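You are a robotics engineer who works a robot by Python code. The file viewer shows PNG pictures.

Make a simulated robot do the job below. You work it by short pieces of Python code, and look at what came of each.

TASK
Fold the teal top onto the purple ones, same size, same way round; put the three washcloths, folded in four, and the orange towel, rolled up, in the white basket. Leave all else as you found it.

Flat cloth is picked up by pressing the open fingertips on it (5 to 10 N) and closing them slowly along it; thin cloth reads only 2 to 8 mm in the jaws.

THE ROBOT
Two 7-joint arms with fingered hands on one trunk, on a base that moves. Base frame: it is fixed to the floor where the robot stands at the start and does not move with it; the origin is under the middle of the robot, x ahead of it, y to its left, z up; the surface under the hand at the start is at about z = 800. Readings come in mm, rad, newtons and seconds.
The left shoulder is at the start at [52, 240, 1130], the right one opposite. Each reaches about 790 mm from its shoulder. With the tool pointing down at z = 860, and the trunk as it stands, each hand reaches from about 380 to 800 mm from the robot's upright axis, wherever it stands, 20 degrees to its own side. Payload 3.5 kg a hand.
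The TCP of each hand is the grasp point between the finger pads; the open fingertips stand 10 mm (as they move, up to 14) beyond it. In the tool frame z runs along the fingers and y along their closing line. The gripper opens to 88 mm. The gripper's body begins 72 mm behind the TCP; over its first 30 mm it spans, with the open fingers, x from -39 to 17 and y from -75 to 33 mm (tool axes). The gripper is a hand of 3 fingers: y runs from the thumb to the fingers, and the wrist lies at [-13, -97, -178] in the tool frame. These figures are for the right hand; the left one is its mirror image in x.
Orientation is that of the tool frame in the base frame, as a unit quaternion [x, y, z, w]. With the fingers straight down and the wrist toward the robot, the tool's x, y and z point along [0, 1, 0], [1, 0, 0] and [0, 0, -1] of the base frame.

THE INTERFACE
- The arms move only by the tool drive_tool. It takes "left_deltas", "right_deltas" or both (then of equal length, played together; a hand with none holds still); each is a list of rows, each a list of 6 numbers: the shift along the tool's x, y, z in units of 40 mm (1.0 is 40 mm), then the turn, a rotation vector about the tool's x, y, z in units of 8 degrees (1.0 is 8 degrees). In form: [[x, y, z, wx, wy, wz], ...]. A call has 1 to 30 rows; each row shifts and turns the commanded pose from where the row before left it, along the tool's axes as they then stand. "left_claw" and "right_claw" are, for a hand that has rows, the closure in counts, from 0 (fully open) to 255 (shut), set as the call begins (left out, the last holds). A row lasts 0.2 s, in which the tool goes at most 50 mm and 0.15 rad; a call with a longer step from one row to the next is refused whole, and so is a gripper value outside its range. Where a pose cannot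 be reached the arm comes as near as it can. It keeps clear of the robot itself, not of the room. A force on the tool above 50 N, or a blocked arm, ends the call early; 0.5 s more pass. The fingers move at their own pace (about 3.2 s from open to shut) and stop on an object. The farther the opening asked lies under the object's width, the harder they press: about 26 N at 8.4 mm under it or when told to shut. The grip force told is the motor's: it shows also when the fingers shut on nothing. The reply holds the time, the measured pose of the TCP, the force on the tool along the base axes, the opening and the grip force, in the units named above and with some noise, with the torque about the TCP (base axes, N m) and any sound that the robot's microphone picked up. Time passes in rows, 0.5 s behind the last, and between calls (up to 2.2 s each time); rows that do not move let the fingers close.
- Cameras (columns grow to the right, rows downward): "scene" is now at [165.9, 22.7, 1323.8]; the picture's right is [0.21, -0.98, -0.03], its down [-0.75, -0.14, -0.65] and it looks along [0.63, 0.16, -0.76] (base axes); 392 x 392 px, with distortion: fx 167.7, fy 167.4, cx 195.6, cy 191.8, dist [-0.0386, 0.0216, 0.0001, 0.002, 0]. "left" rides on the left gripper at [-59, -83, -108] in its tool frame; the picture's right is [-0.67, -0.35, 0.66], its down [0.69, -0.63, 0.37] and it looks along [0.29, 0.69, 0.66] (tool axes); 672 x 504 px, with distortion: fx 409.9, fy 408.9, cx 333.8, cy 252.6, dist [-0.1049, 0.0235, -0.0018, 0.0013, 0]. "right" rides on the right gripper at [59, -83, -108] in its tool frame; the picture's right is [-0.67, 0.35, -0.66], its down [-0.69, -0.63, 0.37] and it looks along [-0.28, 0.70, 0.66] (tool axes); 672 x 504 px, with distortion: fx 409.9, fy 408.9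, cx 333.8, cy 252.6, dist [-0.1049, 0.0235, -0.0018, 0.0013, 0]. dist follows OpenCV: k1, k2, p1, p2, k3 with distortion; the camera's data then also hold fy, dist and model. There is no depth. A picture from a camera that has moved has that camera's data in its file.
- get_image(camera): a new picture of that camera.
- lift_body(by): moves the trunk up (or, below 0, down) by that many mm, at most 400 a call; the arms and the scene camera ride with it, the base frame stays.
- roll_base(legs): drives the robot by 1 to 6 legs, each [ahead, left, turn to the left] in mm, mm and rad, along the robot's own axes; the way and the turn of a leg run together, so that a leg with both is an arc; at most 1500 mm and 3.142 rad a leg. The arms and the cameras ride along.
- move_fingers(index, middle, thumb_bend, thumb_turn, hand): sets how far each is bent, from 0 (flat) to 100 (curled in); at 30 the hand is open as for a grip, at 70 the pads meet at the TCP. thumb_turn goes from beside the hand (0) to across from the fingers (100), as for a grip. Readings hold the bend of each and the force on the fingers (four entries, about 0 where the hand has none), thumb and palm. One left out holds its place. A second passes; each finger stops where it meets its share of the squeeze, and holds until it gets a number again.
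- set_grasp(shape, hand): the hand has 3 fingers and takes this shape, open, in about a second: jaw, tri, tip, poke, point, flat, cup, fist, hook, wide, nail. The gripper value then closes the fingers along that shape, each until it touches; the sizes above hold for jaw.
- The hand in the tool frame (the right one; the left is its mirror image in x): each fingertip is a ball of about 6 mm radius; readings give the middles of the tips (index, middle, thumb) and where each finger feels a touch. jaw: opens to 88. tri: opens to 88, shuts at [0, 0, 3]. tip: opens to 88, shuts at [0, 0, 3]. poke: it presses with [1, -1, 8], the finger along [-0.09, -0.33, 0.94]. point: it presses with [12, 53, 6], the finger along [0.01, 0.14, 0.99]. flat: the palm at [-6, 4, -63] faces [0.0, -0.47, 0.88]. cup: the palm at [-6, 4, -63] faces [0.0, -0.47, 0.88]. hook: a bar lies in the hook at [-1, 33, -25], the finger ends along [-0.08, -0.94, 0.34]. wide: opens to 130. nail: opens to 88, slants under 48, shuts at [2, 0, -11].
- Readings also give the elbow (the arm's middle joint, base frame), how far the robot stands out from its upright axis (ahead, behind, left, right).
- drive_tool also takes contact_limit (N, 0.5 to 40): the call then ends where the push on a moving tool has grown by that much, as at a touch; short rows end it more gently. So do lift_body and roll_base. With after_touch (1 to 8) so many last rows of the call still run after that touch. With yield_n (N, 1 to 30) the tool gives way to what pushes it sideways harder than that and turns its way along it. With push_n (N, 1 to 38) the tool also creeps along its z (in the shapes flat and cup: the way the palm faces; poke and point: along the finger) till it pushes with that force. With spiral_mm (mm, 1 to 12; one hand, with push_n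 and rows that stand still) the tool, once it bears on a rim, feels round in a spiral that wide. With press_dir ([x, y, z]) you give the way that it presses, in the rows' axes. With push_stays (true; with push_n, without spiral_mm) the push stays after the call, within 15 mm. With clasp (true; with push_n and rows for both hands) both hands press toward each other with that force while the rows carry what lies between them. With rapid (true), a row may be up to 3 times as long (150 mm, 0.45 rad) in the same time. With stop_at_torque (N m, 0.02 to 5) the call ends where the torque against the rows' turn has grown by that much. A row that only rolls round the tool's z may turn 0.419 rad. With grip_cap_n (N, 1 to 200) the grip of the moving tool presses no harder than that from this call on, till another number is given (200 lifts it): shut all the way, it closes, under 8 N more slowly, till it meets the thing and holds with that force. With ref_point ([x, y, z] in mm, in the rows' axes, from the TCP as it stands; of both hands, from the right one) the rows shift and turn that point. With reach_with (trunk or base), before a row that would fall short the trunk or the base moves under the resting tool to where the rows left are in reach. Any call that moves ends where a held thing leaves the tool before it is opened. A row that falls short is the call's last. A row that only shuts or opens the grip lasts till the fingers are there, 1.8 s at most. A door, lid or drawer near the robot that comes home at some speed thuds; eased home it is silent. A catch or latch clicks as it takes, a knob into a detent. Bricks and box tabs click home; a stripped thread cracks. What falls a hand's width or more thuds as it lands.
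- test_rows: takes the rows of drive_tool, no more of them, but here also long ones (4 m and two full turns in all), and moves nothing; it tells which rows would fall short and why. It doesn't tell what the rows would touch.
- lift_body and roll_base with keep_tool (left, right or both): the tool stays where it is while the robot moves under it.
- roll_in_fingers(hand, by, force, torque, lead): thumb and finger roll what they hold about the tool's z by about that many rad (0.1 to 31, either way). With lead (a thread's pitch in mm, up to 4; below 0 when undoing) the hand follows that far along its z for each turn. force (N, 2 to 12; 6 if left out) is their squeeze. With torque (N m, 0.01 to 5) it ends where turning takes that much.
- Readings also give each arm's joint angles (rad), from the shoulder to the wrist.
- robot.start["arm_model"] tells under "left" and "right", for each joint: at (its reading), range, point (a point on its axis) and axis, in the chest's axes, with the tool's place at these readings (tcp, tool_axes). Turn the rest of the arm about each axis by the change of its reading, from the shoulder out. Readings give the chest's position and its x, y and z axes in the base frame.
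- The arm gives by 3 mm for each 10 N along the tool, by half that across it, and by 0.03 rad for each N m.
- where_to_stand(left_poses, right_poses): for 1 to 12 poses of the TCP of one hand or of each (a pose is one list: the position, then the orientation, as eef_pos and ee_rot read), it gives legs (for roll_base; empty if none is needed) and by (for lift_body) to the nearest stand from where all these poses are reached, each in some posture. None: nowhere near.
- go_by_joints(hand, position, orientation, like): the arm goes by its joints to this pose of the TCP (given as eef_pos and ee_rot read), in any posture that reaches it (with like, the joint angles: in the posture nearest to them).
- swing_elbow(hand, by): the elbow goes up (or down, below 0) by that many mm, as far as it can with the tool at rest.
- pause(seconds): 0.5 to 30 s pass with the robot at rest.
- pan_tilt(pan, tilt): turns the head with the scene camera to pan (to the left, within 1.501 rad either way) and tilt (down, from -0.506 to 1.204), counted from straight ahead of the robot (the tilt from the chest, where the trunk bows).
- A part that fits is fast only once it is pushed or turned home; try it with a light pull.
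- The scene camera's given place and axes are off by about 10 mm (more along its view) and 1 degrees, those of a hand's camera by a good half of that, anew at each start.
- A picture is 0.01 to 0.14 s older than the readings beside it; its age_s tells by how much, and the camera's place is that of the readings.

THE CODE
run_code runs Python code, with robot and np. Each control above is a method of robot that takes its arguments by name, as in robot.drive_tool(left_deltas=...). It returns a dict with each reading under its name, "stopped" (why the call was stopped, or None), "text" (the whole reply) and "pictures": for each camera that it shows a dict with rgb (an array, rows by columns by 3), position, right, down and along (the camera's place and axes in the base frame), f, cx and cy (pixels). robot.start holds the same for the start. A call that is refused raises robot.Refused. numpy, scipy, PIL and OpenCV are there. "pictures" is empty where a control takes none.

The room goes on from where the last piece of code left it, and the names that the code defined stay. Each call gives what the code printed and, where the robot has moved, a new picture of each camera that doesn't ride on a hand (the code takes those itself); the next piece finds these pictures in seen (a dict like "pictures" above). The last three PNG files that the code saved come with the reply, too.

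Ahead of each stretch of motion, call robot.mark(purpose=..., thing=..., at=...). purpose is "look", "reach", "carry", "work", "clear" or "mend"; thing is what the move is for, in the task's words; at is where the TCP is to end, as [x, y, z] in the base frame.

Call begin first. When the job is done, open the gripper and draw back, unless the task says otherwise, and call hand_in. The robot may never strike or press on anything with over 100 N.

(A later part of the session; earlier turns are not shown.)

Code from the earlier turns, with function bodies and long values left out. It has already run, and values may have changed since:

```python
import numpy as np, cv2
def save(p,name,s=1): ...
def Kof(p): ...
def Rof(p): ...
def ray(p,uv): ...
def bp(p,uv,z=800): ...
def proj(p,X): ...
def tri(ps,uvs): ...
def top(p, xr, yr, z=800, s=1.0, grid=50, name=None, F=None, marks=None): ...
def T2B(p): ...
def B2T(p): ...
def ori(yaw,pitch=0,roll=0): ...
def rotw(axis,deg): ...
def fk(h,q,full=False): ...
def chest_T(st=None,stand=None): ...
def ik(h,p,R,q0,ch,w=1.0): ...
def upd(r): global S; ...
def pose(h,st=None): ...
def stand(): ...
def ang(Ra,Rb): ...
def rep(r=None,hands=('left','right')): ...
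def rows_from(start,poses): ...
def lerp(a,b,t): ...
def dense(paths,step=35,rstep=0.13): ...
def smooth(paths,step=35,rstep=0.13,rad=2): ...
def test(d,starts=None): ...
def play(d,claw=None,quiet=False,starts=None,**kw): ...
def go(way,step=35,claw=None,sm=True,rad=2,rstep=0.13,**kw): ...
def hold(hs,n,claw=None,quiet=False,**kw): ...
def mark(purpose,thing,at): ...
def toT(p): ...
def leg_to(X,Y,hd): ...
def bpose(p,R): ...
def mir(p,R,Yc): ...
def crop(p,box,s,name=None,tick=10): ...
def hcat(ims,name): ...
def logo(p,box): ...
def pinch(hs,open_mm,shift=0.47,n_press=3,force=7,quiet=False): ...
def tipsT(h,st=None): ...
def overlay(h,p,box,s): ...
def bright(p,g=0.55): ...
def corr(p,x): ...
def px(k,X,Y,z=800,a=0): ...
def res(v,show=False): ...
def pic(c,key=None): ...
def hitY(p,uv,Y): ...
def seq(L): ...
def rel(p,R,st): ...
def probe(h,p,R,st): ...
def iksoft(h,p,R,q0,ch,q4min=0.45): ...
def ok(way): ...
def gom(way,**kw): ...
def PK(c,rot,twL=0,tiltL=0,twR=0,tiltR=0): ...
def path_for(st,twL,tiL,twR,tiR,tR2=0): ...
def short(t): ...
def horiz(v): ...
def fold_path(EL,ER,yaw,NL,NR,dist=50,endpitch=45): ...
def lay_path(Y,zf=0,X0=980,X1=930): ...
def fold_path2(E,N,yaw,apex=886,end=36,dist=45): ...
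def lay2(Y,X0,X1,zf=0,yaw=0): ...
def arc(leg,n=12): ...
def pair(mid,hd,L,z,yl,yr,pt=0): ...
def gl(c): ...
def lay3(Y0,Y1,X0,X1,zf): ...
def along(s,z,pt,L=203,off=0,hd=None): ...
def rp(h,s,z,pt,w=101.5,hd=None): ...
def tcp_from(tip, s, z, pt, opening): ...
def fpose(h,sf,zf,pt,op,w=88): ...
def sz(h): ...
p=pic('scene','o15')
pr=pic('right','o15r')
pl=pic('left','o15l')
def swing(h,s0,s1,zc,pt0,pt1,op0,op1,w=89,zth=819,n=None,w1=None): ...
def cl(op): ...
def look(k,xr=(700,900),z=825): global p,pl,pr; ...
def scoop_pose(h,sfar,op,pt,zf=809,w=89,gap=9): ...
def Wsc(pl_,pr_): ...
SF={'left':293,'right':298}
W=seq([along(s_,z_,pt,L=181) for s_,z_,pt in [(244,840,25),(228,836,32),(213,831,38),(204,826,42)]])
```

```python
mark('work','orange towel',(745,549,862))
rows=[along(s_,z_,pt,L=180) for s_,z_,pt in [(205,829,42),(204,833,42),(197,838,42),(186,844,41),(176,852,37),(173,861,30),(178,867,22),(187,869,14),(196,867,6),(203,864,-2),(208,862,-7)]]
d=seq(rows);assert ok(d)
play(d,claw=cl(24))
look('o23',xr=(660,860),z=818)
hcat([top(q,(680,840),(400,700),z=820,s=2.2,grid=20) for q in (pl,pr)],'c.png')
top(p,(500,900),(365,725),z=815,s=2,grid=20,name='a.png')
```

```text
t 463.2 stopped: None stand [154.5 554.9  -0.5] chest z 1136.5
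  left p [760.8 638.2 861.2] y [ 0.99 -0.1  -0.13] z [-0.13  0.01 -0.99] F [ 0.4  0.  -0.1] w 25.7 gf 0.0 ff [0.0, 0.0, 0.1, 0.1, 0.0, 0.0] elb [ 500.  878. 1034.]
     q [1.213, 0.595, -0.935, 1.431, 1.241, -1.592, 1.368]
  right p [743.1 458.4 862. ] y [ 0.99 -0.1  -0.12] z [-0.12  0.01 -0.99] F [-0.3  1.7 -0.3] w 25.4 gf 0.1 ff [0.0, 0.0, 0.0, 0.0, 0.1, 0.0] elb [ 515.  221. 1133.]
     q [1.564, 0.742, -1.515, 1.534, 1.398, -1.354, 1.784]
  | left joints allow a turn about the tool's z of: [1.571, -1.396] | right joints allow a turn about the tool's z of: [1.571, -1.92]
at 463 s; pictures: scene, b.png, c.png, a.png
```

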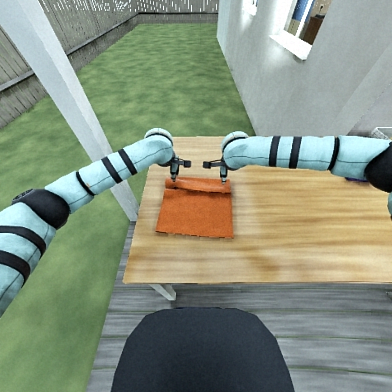

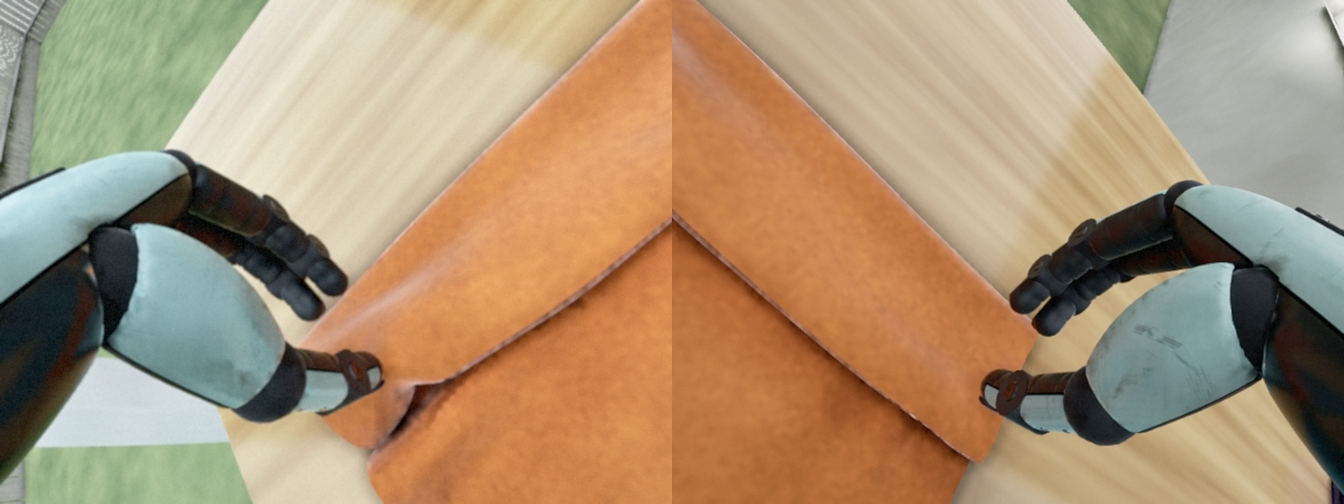

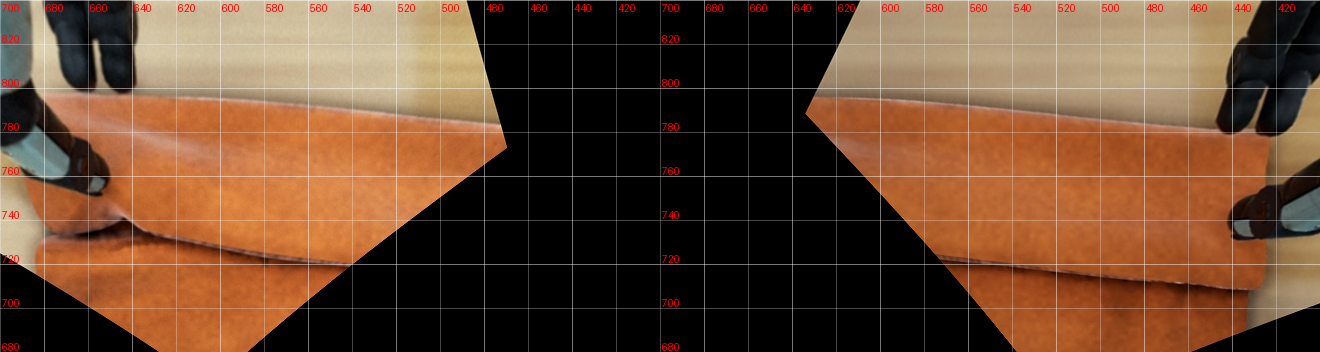

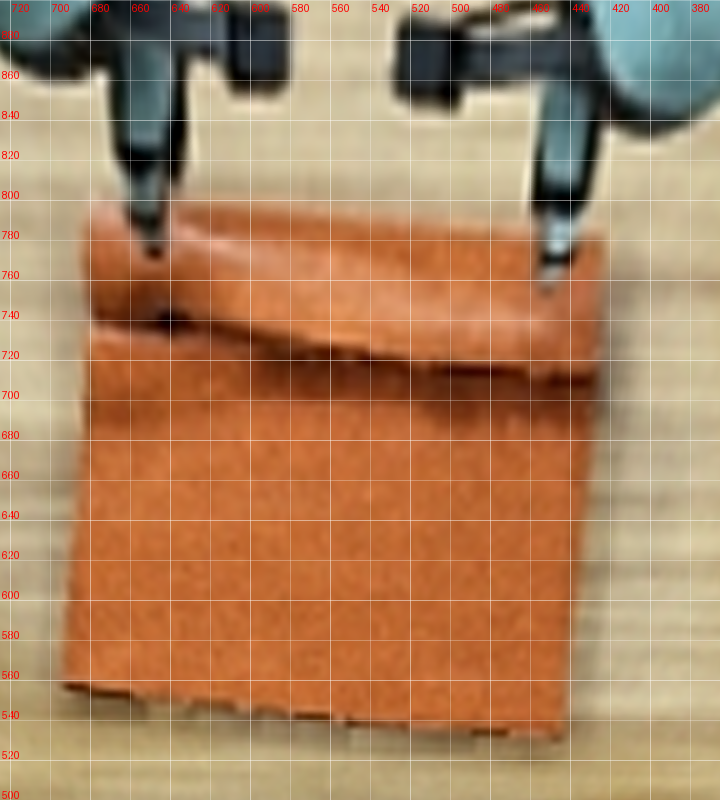

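```python
mark('work','orange towel',(760,548,818))
SF={'left':251,'right':252.5}
gom({h:[fpose(h,SF[h],838,-9,28,w=88),fpose(h,SF[h],814,-9,28,w=88)] for h in SF},step=10,claw=cl(29))
print(tipsT('left'),tipsT('right'))
r=pinch(['left','right'],30,shift=-0.52,n_press=3,force=7)
look('o24',xr=(660,860),z=818);print(tipsT('left'),tipsT('right'),sz('left'),sz('right'))
```

```text
t 465.3 stopped: None stand [154.5 554.9  -0.5] chest z 1136.5
  left p [785.1 633.8 819.9] y [ 0.98 -0.1  -0.15] z [-0.15  0.02 -0.99] F [ 0.1 -0.5  0.6] w 27.3 gf 0.1 ff [0.0, 0.0, 0.0, 0.1, 0.1, 0.0] elb [ 504.  849. 1024.]
     q [1.218, 0.489, -0.955, 1.189, 1.176, -1.452, 1.22]
  right p [769.  458.7 819.6] y [ 0.98 -0.1  -0.16] z [-0.16  0.02 -0.99] F [0.1 2.8 0.9] w 28.1 gf 0.0 ff [0.0, 0.1, 0.0, 0.0, 0.1, 0.0] elb [ 519.  245. 1103.]
     q [1.494, 0.634, -1.503, 1.299, 1.384, -1.251, 1.62]
  | left joints allow a turn about the tool's z of: [1.222, -1.047] | right joints allow a turn about the tool's z of: [1.047, -1.396]
[[803.34360168 626.93876465 812.29170289]
 [805.63472689 640.97696245 813.62202157]
 [764.07129416 635.39445802 819.22619003]] [[788.00937196 461.59441863 811.99105137]
 [787.71526274 447.75348431 812.51262304]
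 [747.08094918 460.18878596 821.05462716]]
t 466.2 stopped: None stand [154.5 554.9  -0.5] chest z 1136.6
  left p [784.2 634.6 815.9] y [ 0.98 -0.1  -0.15] z [-0.15  0.02 -0.99] F [ 0.9 -0.8  3. ] w 27.8 gf 0.1 ff [0.0, 0.0, 0.0, 0.0, 0.0, 0.0] elb [ 503.  849. 1022.]
     q [1.211, 0.487, -0.956, 1.187, 1.169, -1.443, 1.216]
  right p [768.2 458.7 816. ] y [ 0.98 -0.1  -0.16] z [-0.15  0.02 -0.99] F [1.5 2.2 4.4] w 28.6 gf 0.1 ff [0.0, 0.0, 0.0, 0.1, 0.0, 0.0] elb [ 519.  245. 1100.]
     q [1.487, 0.63, -1.504, 1.297, 1.375, -1.246, 1.621]
  | left joints allow a turn about the tool's z of: [1.222, -1.047] | right joints allow a turn about the tool's z of: [1.047, -1.396]
t 468.5 stopped: None stand [154.5 554.9  -0.5] chest z 1136.6
  left p [766.4 635.8 815.9] y [ 0.98 -0.1  -0.15] z [-0.15  0.02 -0.99] F [ 0.8 -1.4  7.2] w 0.0 gf 25.8 ff [0.0, 0.1, 0.0, 0.0, 0.1, 0.0] elb [ 498.  861. 1016.]
     q [1.178, 0.522, -0.958, 1.288, 1.169, -1.485, 1.281]
  right p [750.4 461.6 815.1] y [ 0.98 -0.1  -0.16] z [-0.16  0.02 -0.99] F [0.2 3.1 6. ] w 0.0 gf 25.9 ff [0.1, 0.0, 0.0, 0.1, 0.0, 0.0] elb [ 516.  237. 1101.]
     q [1.482, 0.656, -1.511, 1.382, 1.354, -1.272, 1.693]
  | left joints allow a turn about the tool's z of: [1.222, -1.222] | right joints allow a turn about the tool's z of: [1.222, -1.571]
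   tips [[-5.5, 2.5, 4.0], [8.5, 3.3, 3.2], [-0.5, -12.8, 3.5]]
   tips [[5.0, 1.0, 3.0], [-10.5, 1.6, 3.1], [-1.0, -10.8, 3.2]]
[[767.70887769 630.18606036 811.55277403]
 [769.98482969 644.02829768 812.25456337]
 [753.22364254 636.62550812 814.39028615]] [[751.39083885 466.51543953 811.98626626]
 [750.45193024 451.03338687 811.77532493]
 [739.17507156 461.68292524 813.62999221]] (213.8, 88.1, 815.9) (214.9, -86.9, 815.1)
at 468 s; pictures: scene, b.png, c.png
```

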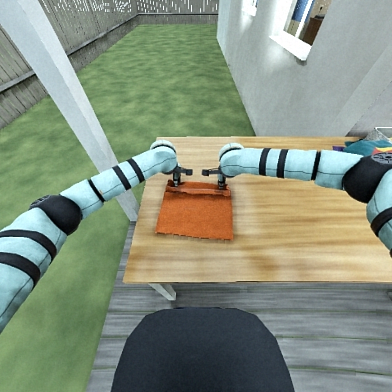

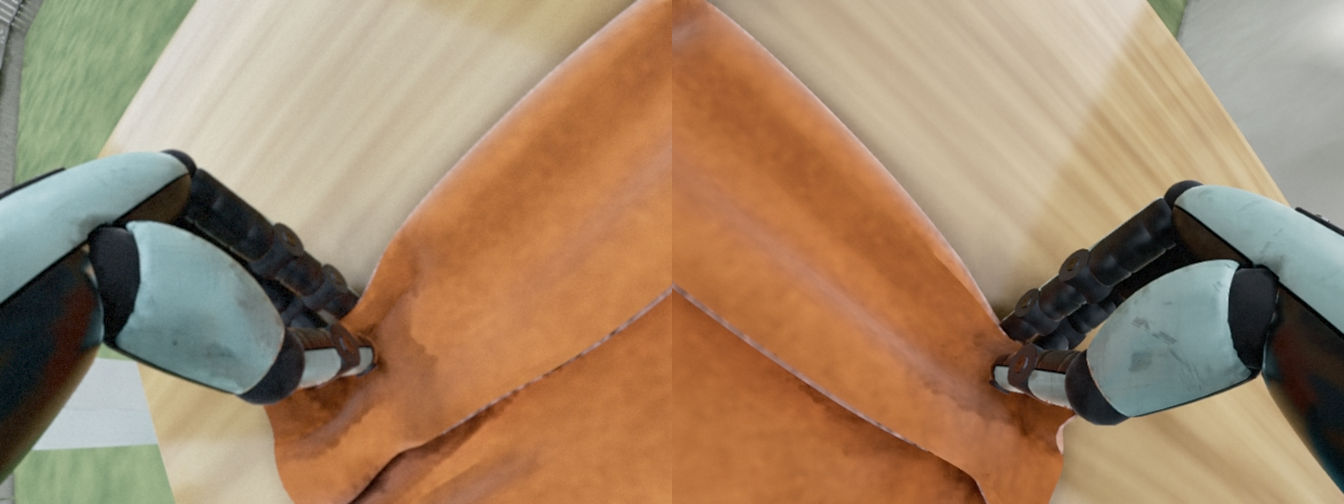

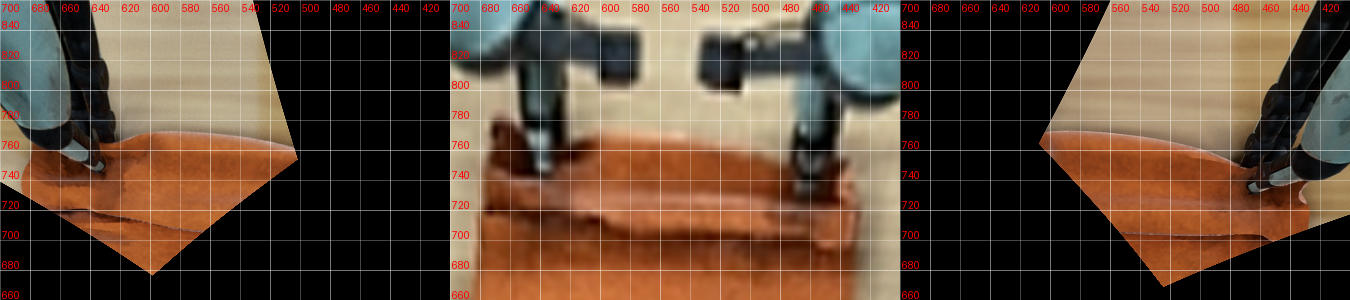

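```python
W=seq([along(s_,z_,pt,L=177) for s_,z_,pt in [(214,824,-2),(210,833,10),(201,837,22),(191,837,33),(185,835,42)]])
gom(W,step=8)
look('o25',xr=(640,840),z=815)
top(p,(500,900),(365,725),z=815,s=2,grid=20,name='a.png')
```

```text
t 471.0 stopped: None stand [154.5 554.9  -0.5] chest z 1137.2
  left p [738.1 638.8 832.8] y [ 0.74 -0.07  0.67] z [ 0.66 -0.07 -0.74] F [ 1.2 -1.3 -0.3] w 0.0 gf 25.8 ff [0.0, 0.0, 0.0, 0.0, 0.1, 0.0] elb [411. 921. 934.]
     q [0.764, 0.621, -1.033, 1.772, -0.202, -1.239, 1.852]
  right p [720.6 462.1 832. ] y [ 0.74 -0.07  0.67] z [ 0.67 -0.06 -0.74] F [ 1.9 -1.5  0.2] w 0.0 gf 26.3 ff [0.0, 0.1, 0.0, 0.0, 0.0, 0.0] elb [ 487.  212. 1028.]
     q [1.223, 0.66, -1.627, 1.798, 0.288, -1.854, 2.564]
  | left joints allow a turn about the tool's z of: [4.363, -1.396] | right joints allow a turn about the tool's z of: [1.396, -4.189]
at 471 s; pictures: scene, b.png, c.png, a.png
```

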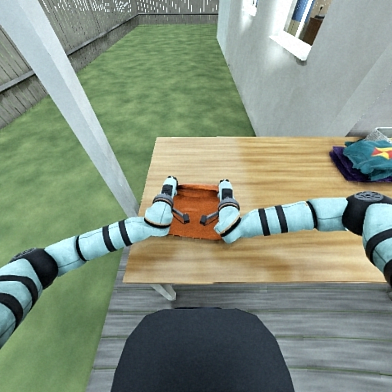

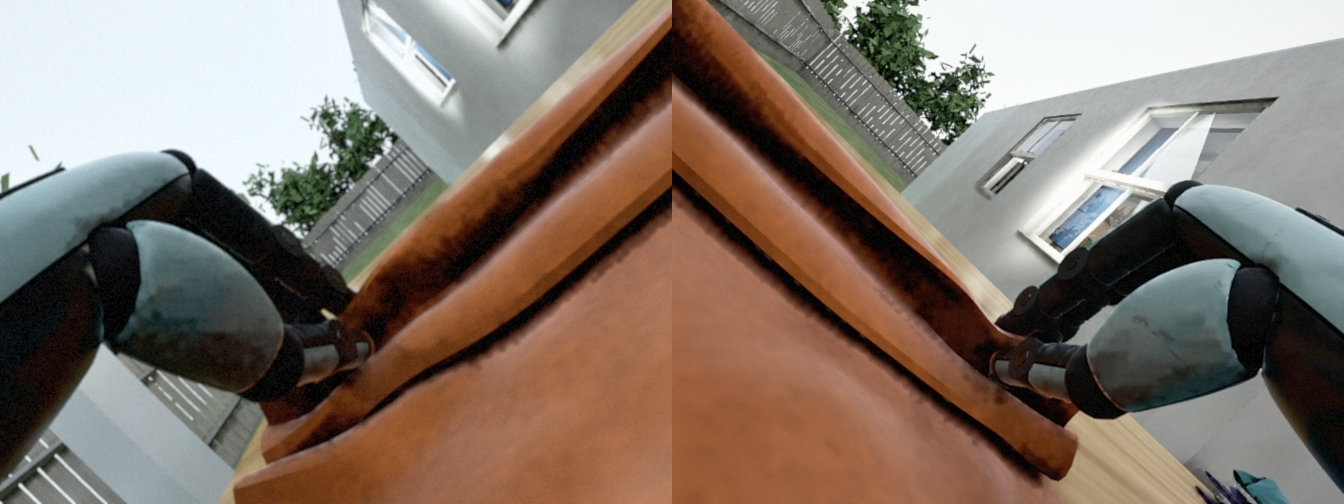

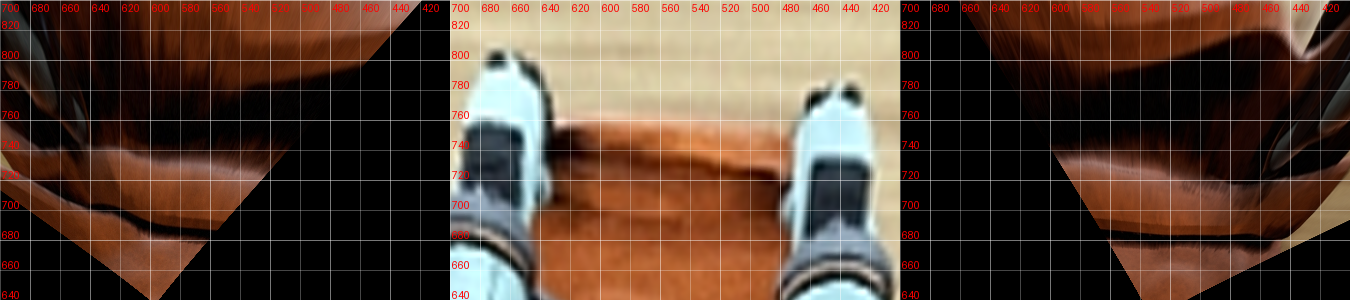

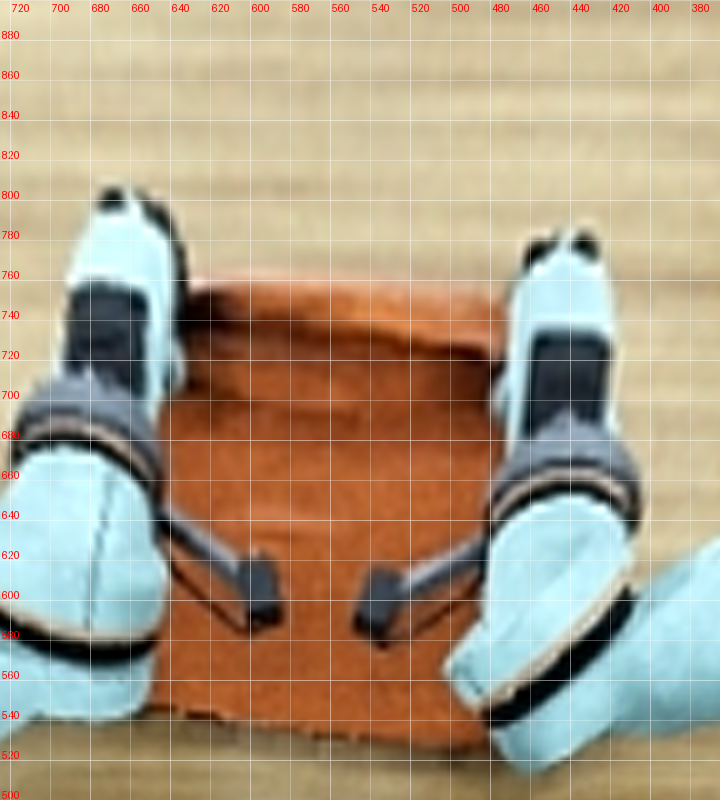

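```python
W=seq([along(s_,z_,pt,L=177) for s_,z_,pt in [(178,839,42),(168,839,42),(160,837,42)]])
gom(W,step=8)
look('o26',xr=(640,840),z=815)
top(p,(500,900),(365,725),z=825,s=2,grid=20,name='a.png')
```

```text
t 472.6 stopped: None stand [154.5 554.9  -0.5] chest z 1136.4
  left p [712.8 642.  836.2] y [ 0.74 -0.07  0.67] z [ 0.66 -0.07 -0.74] F [ 1.1 -1.6  1. ] w 0.0 gf 26.2 ff [0.0, 0.0, 0.0, 0.0, 0.0, 0.1] elb [399. 933. 929.]
     q [0.721, 0.653, -1.038, 1.878, -0.194, -1.311, 1.855]
  right p [695.7 465.2 837.1] y [ 0.74 -0.07  0.67] z [ 0.67 -0.07 -0.74] F [ 1.5 -2.6 -0.8] w 0.0 gf 25.6 ff [0.1, 0.0, 0.1, 0.0, 0.0, 0.0] elb [ 481.  208. 1018.]
     q [1.185, 0.663, -1.606, 1.887, 0.314, -1.977, 2.585]
  | left joints allow a turn about the tool's z of: [4.014, -1.396] | right joints allow a turn about the tool's z of: [1.396, -4.014]
at 473 s; pictures: scene, b.png, c.png, a.png
```

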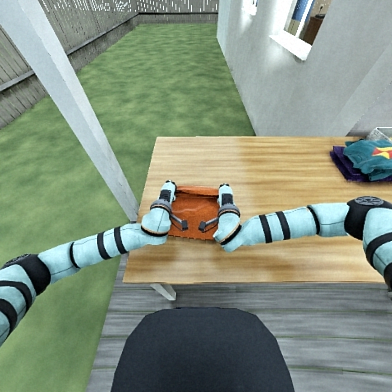

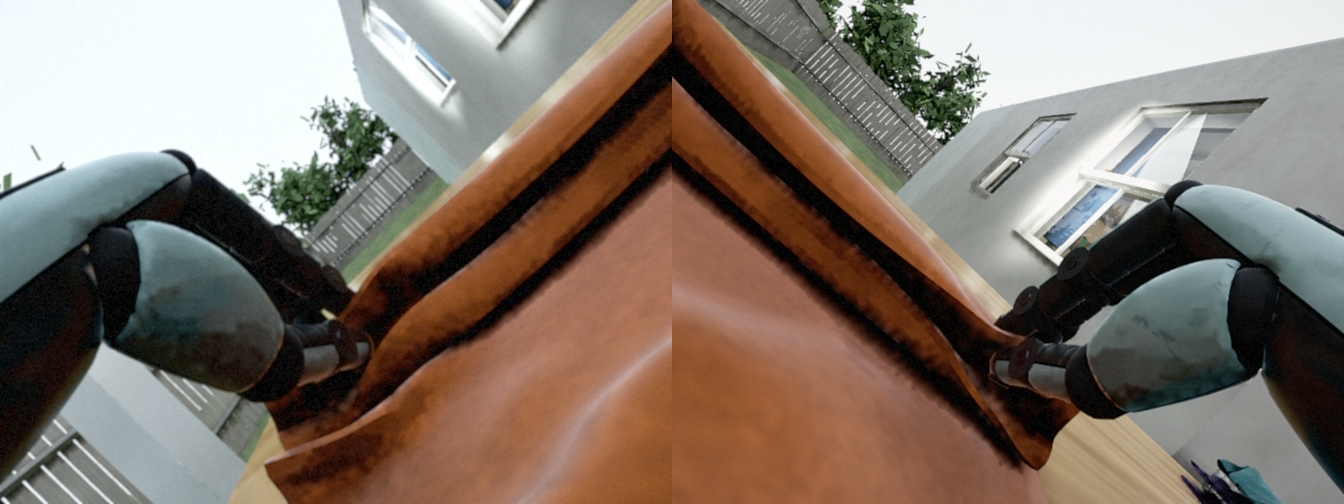

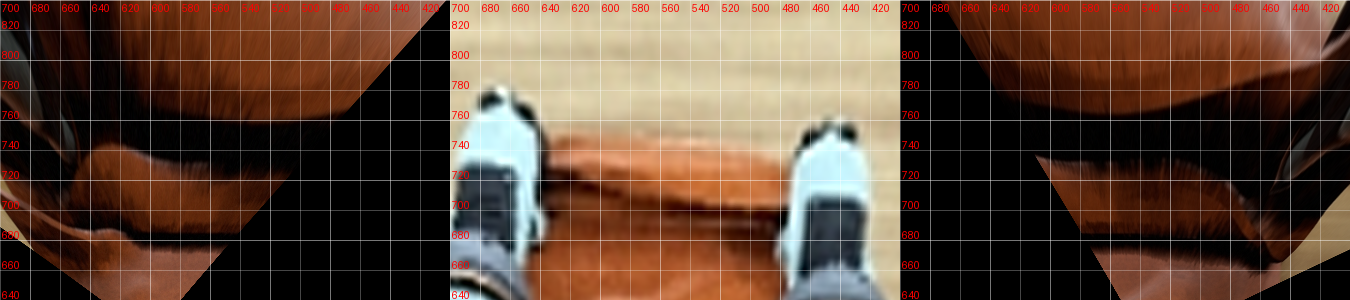

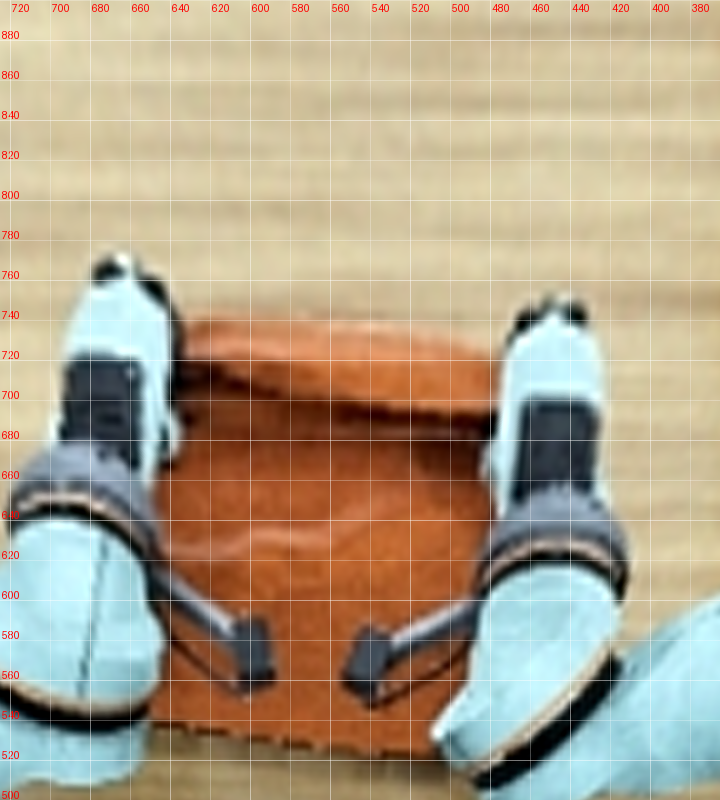

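```python
REL=[(161,840,42),(159,844,42),(152,848,42),(142,853,40),(134,861,35),(134,870,28),(140,875,20),(149,875,12),(158,872,4),(166,869,-4),(172,866,-12),(176,862,-20),(178,858,-27)]
d={'right':[rp('right',s_,z_,pt,w=88.5) for s_,z_,pt in REL]};assert ok(d)
play(d,claw=cl(38))
look('o27',xr=(640,840),z=830)
top(p,(500,900),(365,725),z=825,s=2,grid=20,name='a.png');print(tipsT('right'))
```

```text
t 475.7 stopped: None stand [154.5 554.9  -0.5] chest z 1137.4
  right p [713.4 464.1 857.7] y [ 0.88 -0.09 -0.46] z [-0.46  0.05 -0.89] F [-1.4  3.2 -0.8] w 38.1 gf 0.0 ff [0.1, 0.0, 0.1, 0.1, 0.0, 0.0] elb [ 515.  236. 1095.]
     q [1.435, 0.646, -1.244, 1.323, 1.775, -1.662, 1.573]
  | right joints allow a turn about the tool's z of: [1.222, -1.571]
[[734.71572039 468.13594073 843.69453771]
 [733.04340899 452.12317425 843.48315098]
 [689.58381714 466.91089462 867.87284558]]
at 476 s; pictures: scene, b.png, c.png, a.png
```

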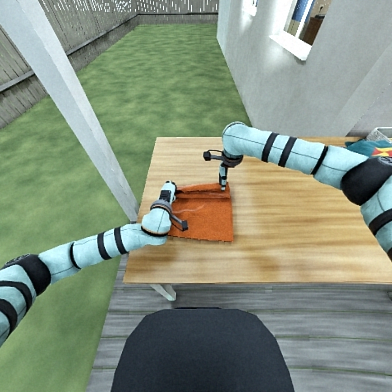

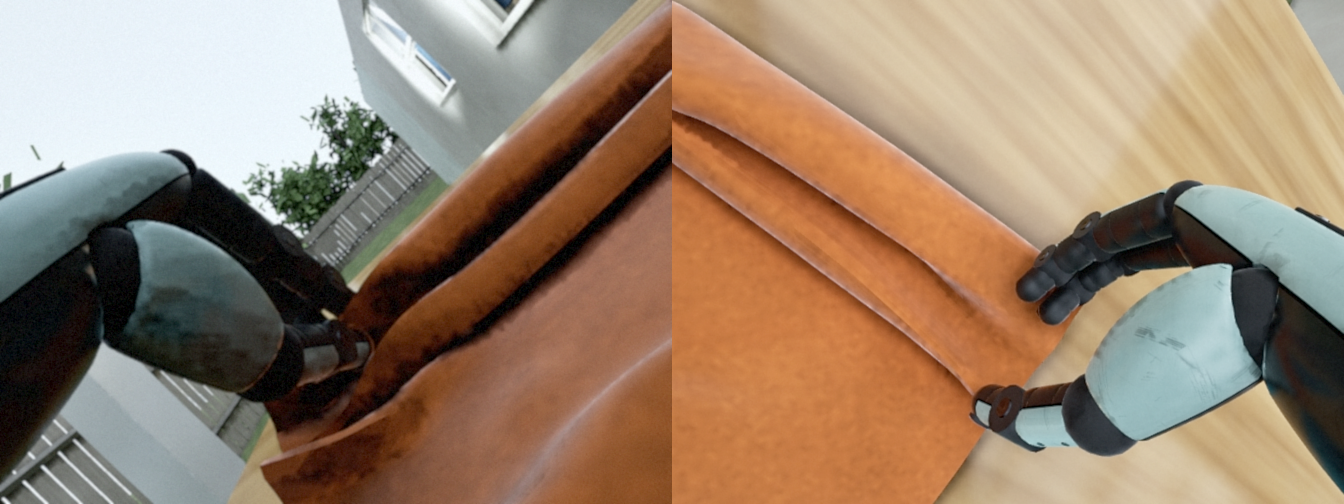

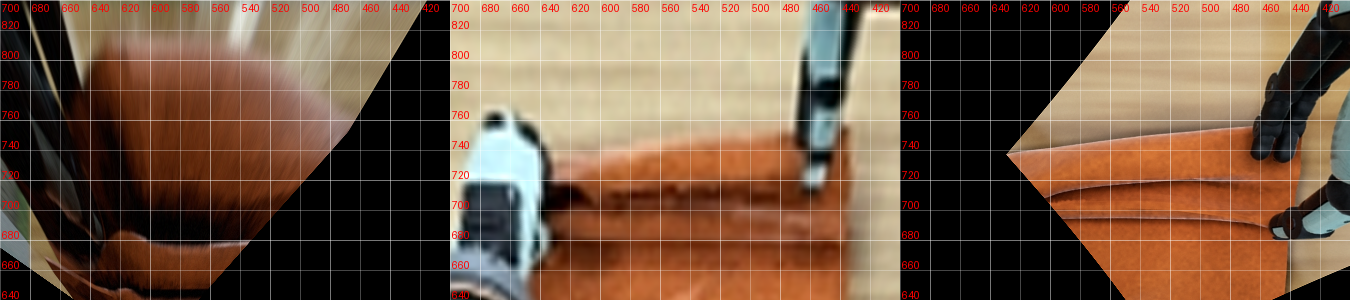

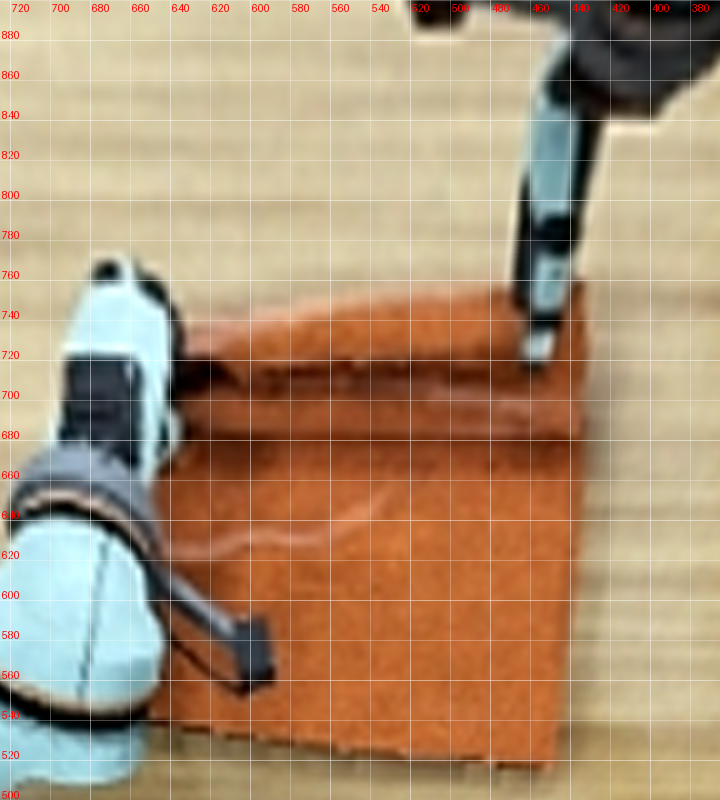

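```python
mark('mend','orange towel',(800,385,840))
RELl=REL[:8]+[(158,872,6),(166,869,1),(172,867,-3),(176,866,-6),(178,866,-8)]
Lp=[rp('left',s_,z_,pt,w=88.5) for s_,z_,pt in RELl]
a0=pose('right');Rp=[]
for t in np.linspace(0,1,len(Lp)+1)[1:]:
    pos=a0[0]*(1-t)+np.array([790,385,842.])*t+np.array([0,0,22*np.sin(np.pi*t)])
    Rp.append((pos,ori(-5.6+(52+5.6)*t,-27+(26+27)*t)))
d={'left':Lp,'right':Rp};assert ok(d)
play(d,claw=cl(38))
look('o28',xr=(640,840),z=820)
crop(bright(pr,0.6),(0,0,400,330),3,name='a.png',tick=20)
```

```text
t 479.5 stopped: None stand [154.5 554.9  -0.5] chest z 1136.7
  left p [731.4 639.4 865.9] y [ 0.99 -0.1  -0.14] z [-0.14  0.02 -0.99] F [-0.1 -0.6  0.1] w 38.9 gf 0.0 ff [0.0, 0.1, 0.1, 0.0, 0.1, 0.0] elb [483. 880. 999.]
     q [1.079, 0.548, -0.761, 1.573, 1.215, -1.81, 1.417]
  right p [790.2 384.7 843. ] y [0.55 0.71 0.44] z [ 0.27  0.34 -0.9 ] F [-0.7 -1.5 -2.7] w 38.1 gf 0.1 ff [0.0, 0.0, 0.0, 0.1, 0.0, 0.0] elb [ 431.  140. 1007.]
     q [0.927, 0.85, -0.805, 1.278, 2.072, -0.63, -0.749]
  | left joints allow a turn about the tool's z of: [1.92, -1.047] | right joints allow a turn about the tool's z of: [0.175, -1.047]
at 480 s; pictures: scene, b.png, c.png, a.png
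```

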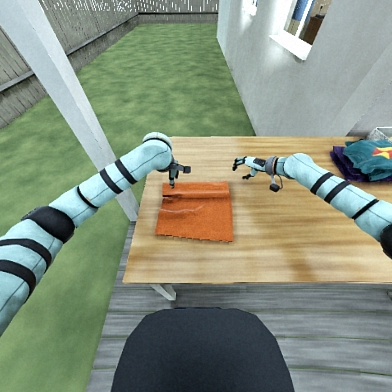

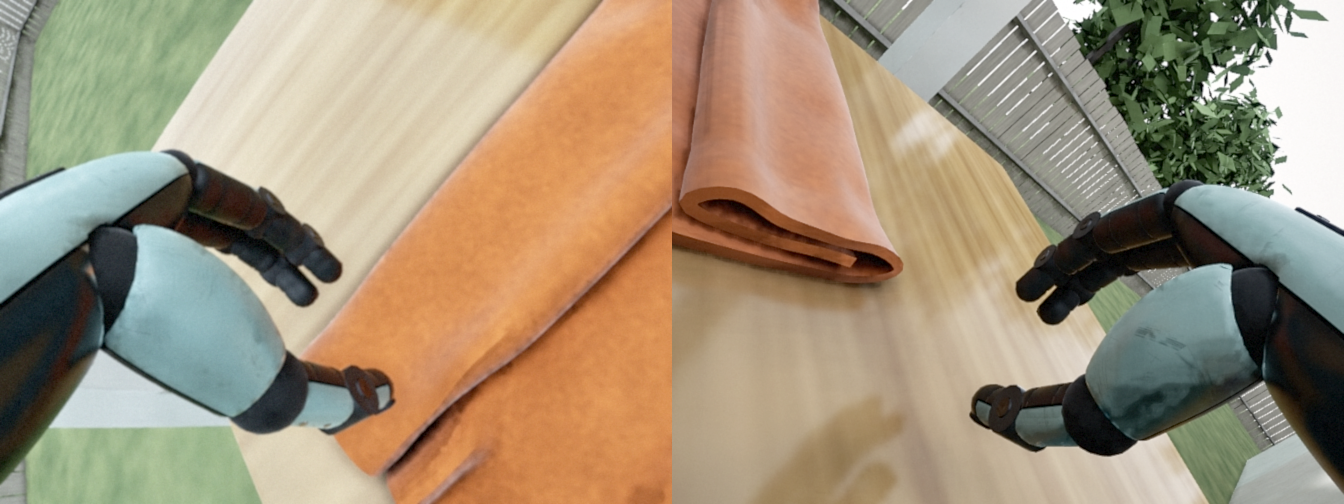

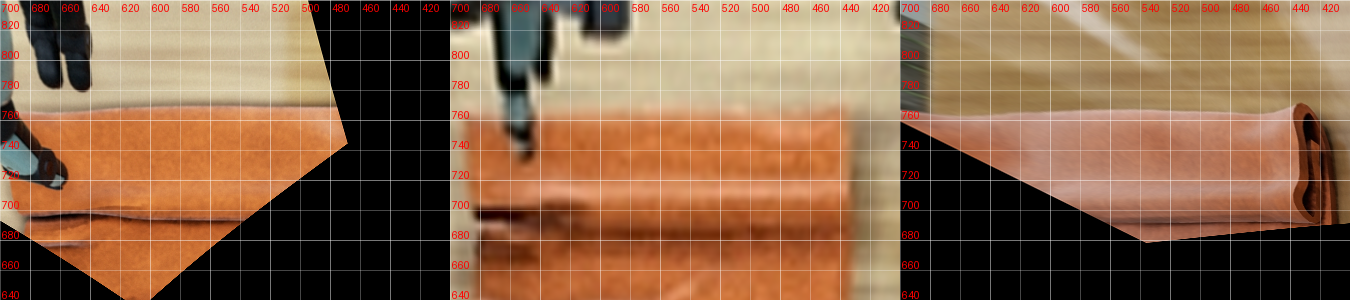

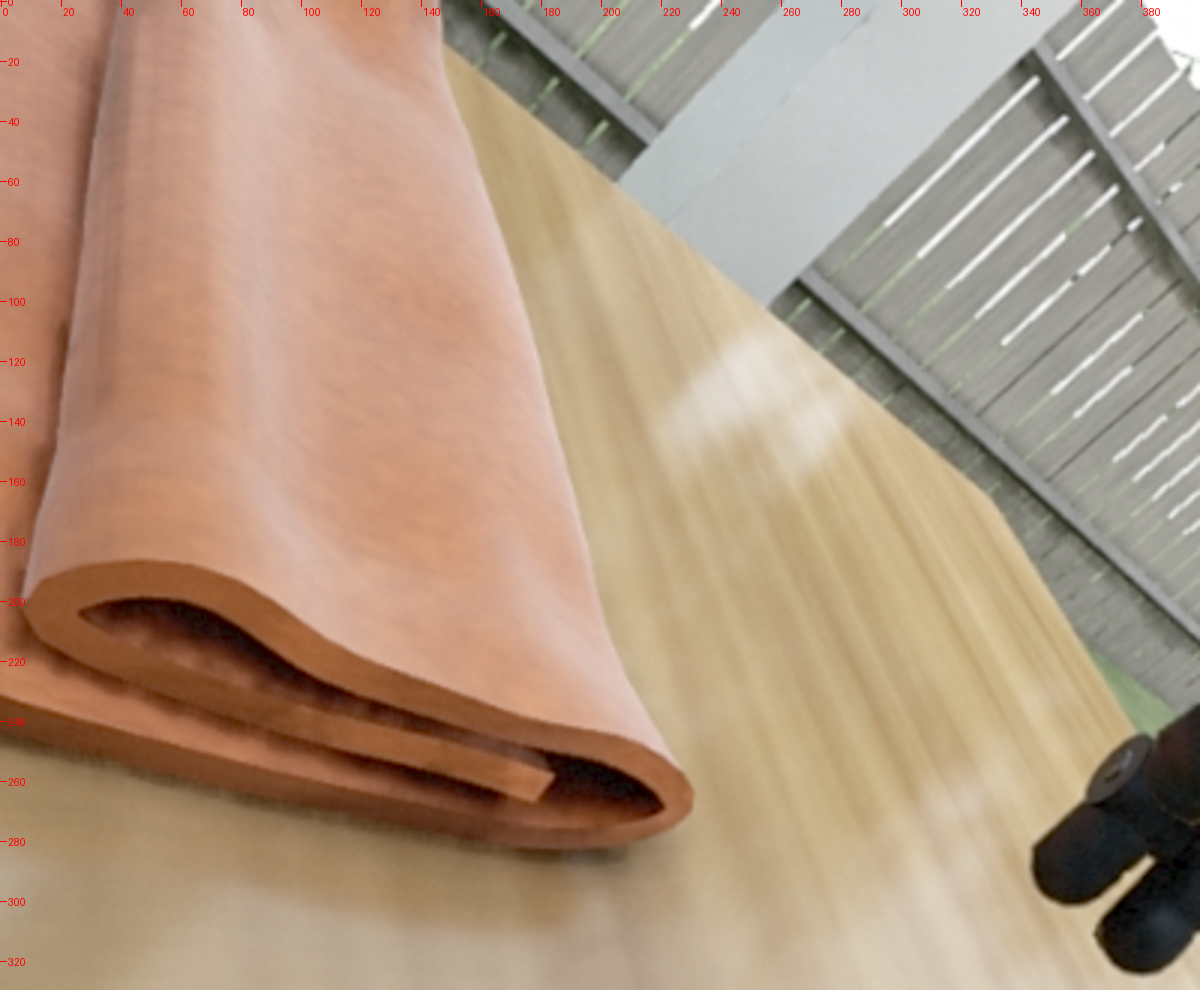

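```python
print(stand(),pose('left')[0],pose('right')[0])
p=pic('scene','o29')
top(p,(480,800),(410,730),z=806,s=2.8,grid=20,name='c.png')
for X,z,pt in [(520,1195,20),(500,1195,20),(480,1195,20),(500,1195,10),(480,1195,10),(460,1195,10),(480,1195,0),(460,1195,0)]:
    W=seq([pair((560,565),88,203,900,0,0,0),pair((550,560),90,203,1050,0,0,pt),pair((X,555),90,203,z,0,0,pt)])
    print(X,z,pt,short(test(W)))
```

```text
[154.46472774 554.86391835  -0.49847328] [731.38476701 639.35112621 865.9       ] [790.22282115 384.69242641 843.        ]
520 1195 20 left hand would fall short: row 2, 3 (row 2: joint 4 at its end (1 is at the shoulder); short by 87.0 mm and 0.209  // right hand would fall short: row 2, 3 (row 2: joint 4, 6 at its end (1 is at the shoulder); short by 74.0 mm and 0.
500 1195 20 left hand would fall short: row 2, 3 (row 2: joint 4 at its end (1 is at the shoulder); short by 87.0 mm and 0.209  // right hand would fall short: row 2, 3 (row 2: joint 4, 6 at its end (1 is at the shoulder); short by 74.0 mm and 0.
480 1195 20 left hand would fall short: row 2, 3 (row 2: joint 4 at its end (1 is at the shoulder); short by 87.0 mm and 0.209  // right hand would fall short: row 2, 3 (row 2: joint 4, 6 at its end (1 is at the shoulder); short by 74.0 mm and 0.
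500 1195 10 left hand would fall short: row 3 (row 3: joint 1, 4 at its end (1 is at the shoulder); short by 144.0 mm and 0.0 r
480 1195 10 left hand would fall short: row 3 (row 3: joint 1, 4 at its end (1 is at the shoulder); short by 162.0 mm and 0.0 r // right hand would fall short: row 3 (row 3: joint 4, 6 at its end (1 is at the shoulder); short by 140.0 mm and 0.0 
460 1195 10 left hand would fall short: row 3 (row 3: joint 1, 4 at its end (1 is at the shoulder); short by 171.0 mm and 0.0 r // right hand would fall short: row 3 (row 3: joint 4, 6 at its end (1 is at the shoulder); short by 162.0 mm and 0.0 
480 1195 0 OK
460 1195 0 OK
at 480 s; pictures: scene, c.png
```

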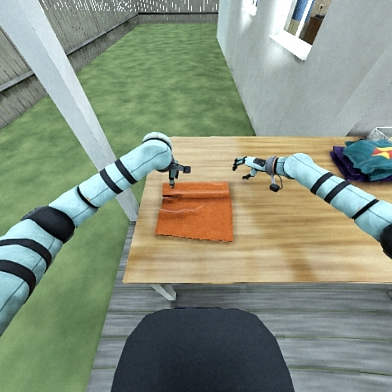

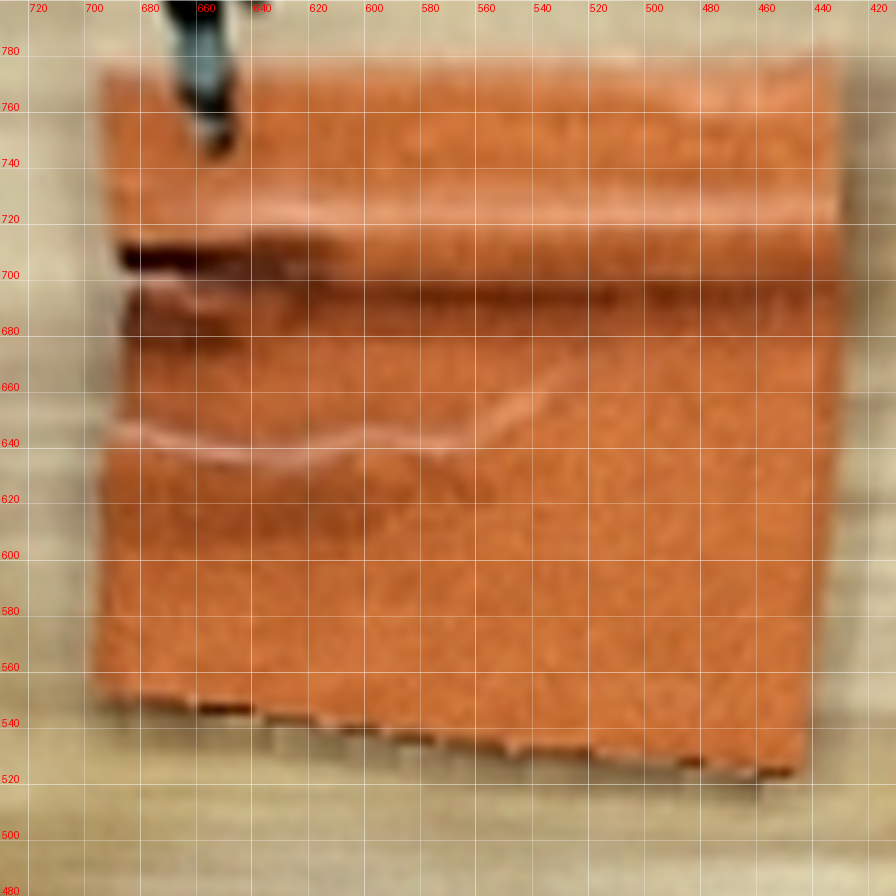

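```python
mark('mend','orange towel',(565,568,816))
W={'left':[((650,660,872),ori(-6,-4)),((560,671,850),ori(-6,0))],'right':[((665,430,878),ori(20,10)),((540,466,850),ori(-6,0))]}
gom(W,step=32,claw=cl(26))
look('o30',xr=(480,660),z=806)
hcat([top(pl,(520,640),(600,720),z=806,s=5,grid=10),top(pr,(490,610),(420,540),z=806,s=5,grid=10)],'c.png')
```

```text
t 483.0 stopped: None stand [154.5 555.   -0.5] chest z 1136.2
  left p [559.6 671.1 851.2] y [ 0.99 -0.11 -0.01] z [-0.01  0.   -1.  ] F [ 1.8  0.5 -0.7] w 24.0 gf 0.1 ff [0.0, 0.0, 0.0, 0.0, 0.0, 0.1] elb [400. 962. 953.]
     q [0.728, 0.766, -0.846, 2.354, 1.093, -2.093, 1.885]
  right p [540.  465.2 849.5] y [ 0.99 -0.11  0.  ] z [ 0.  0. -1.] F [-0.2  1.3 -0.5] w 26.2 gf 0.1 ff [0.0, 0.1, 0.0, 0.0, 0.0, 0.0] elb [429. 184. 959.]
     q [0.871, 0.663, -1.042, 2.346, 1.269, -2.45, 2.454]
  | left joints allow a turn about the tool's z of: [5.585, -0.349] | right joints allow a turn about the tool's z of: [0.175, -5.934]
at 483 s; pictures: scene, b.png, c.png
```

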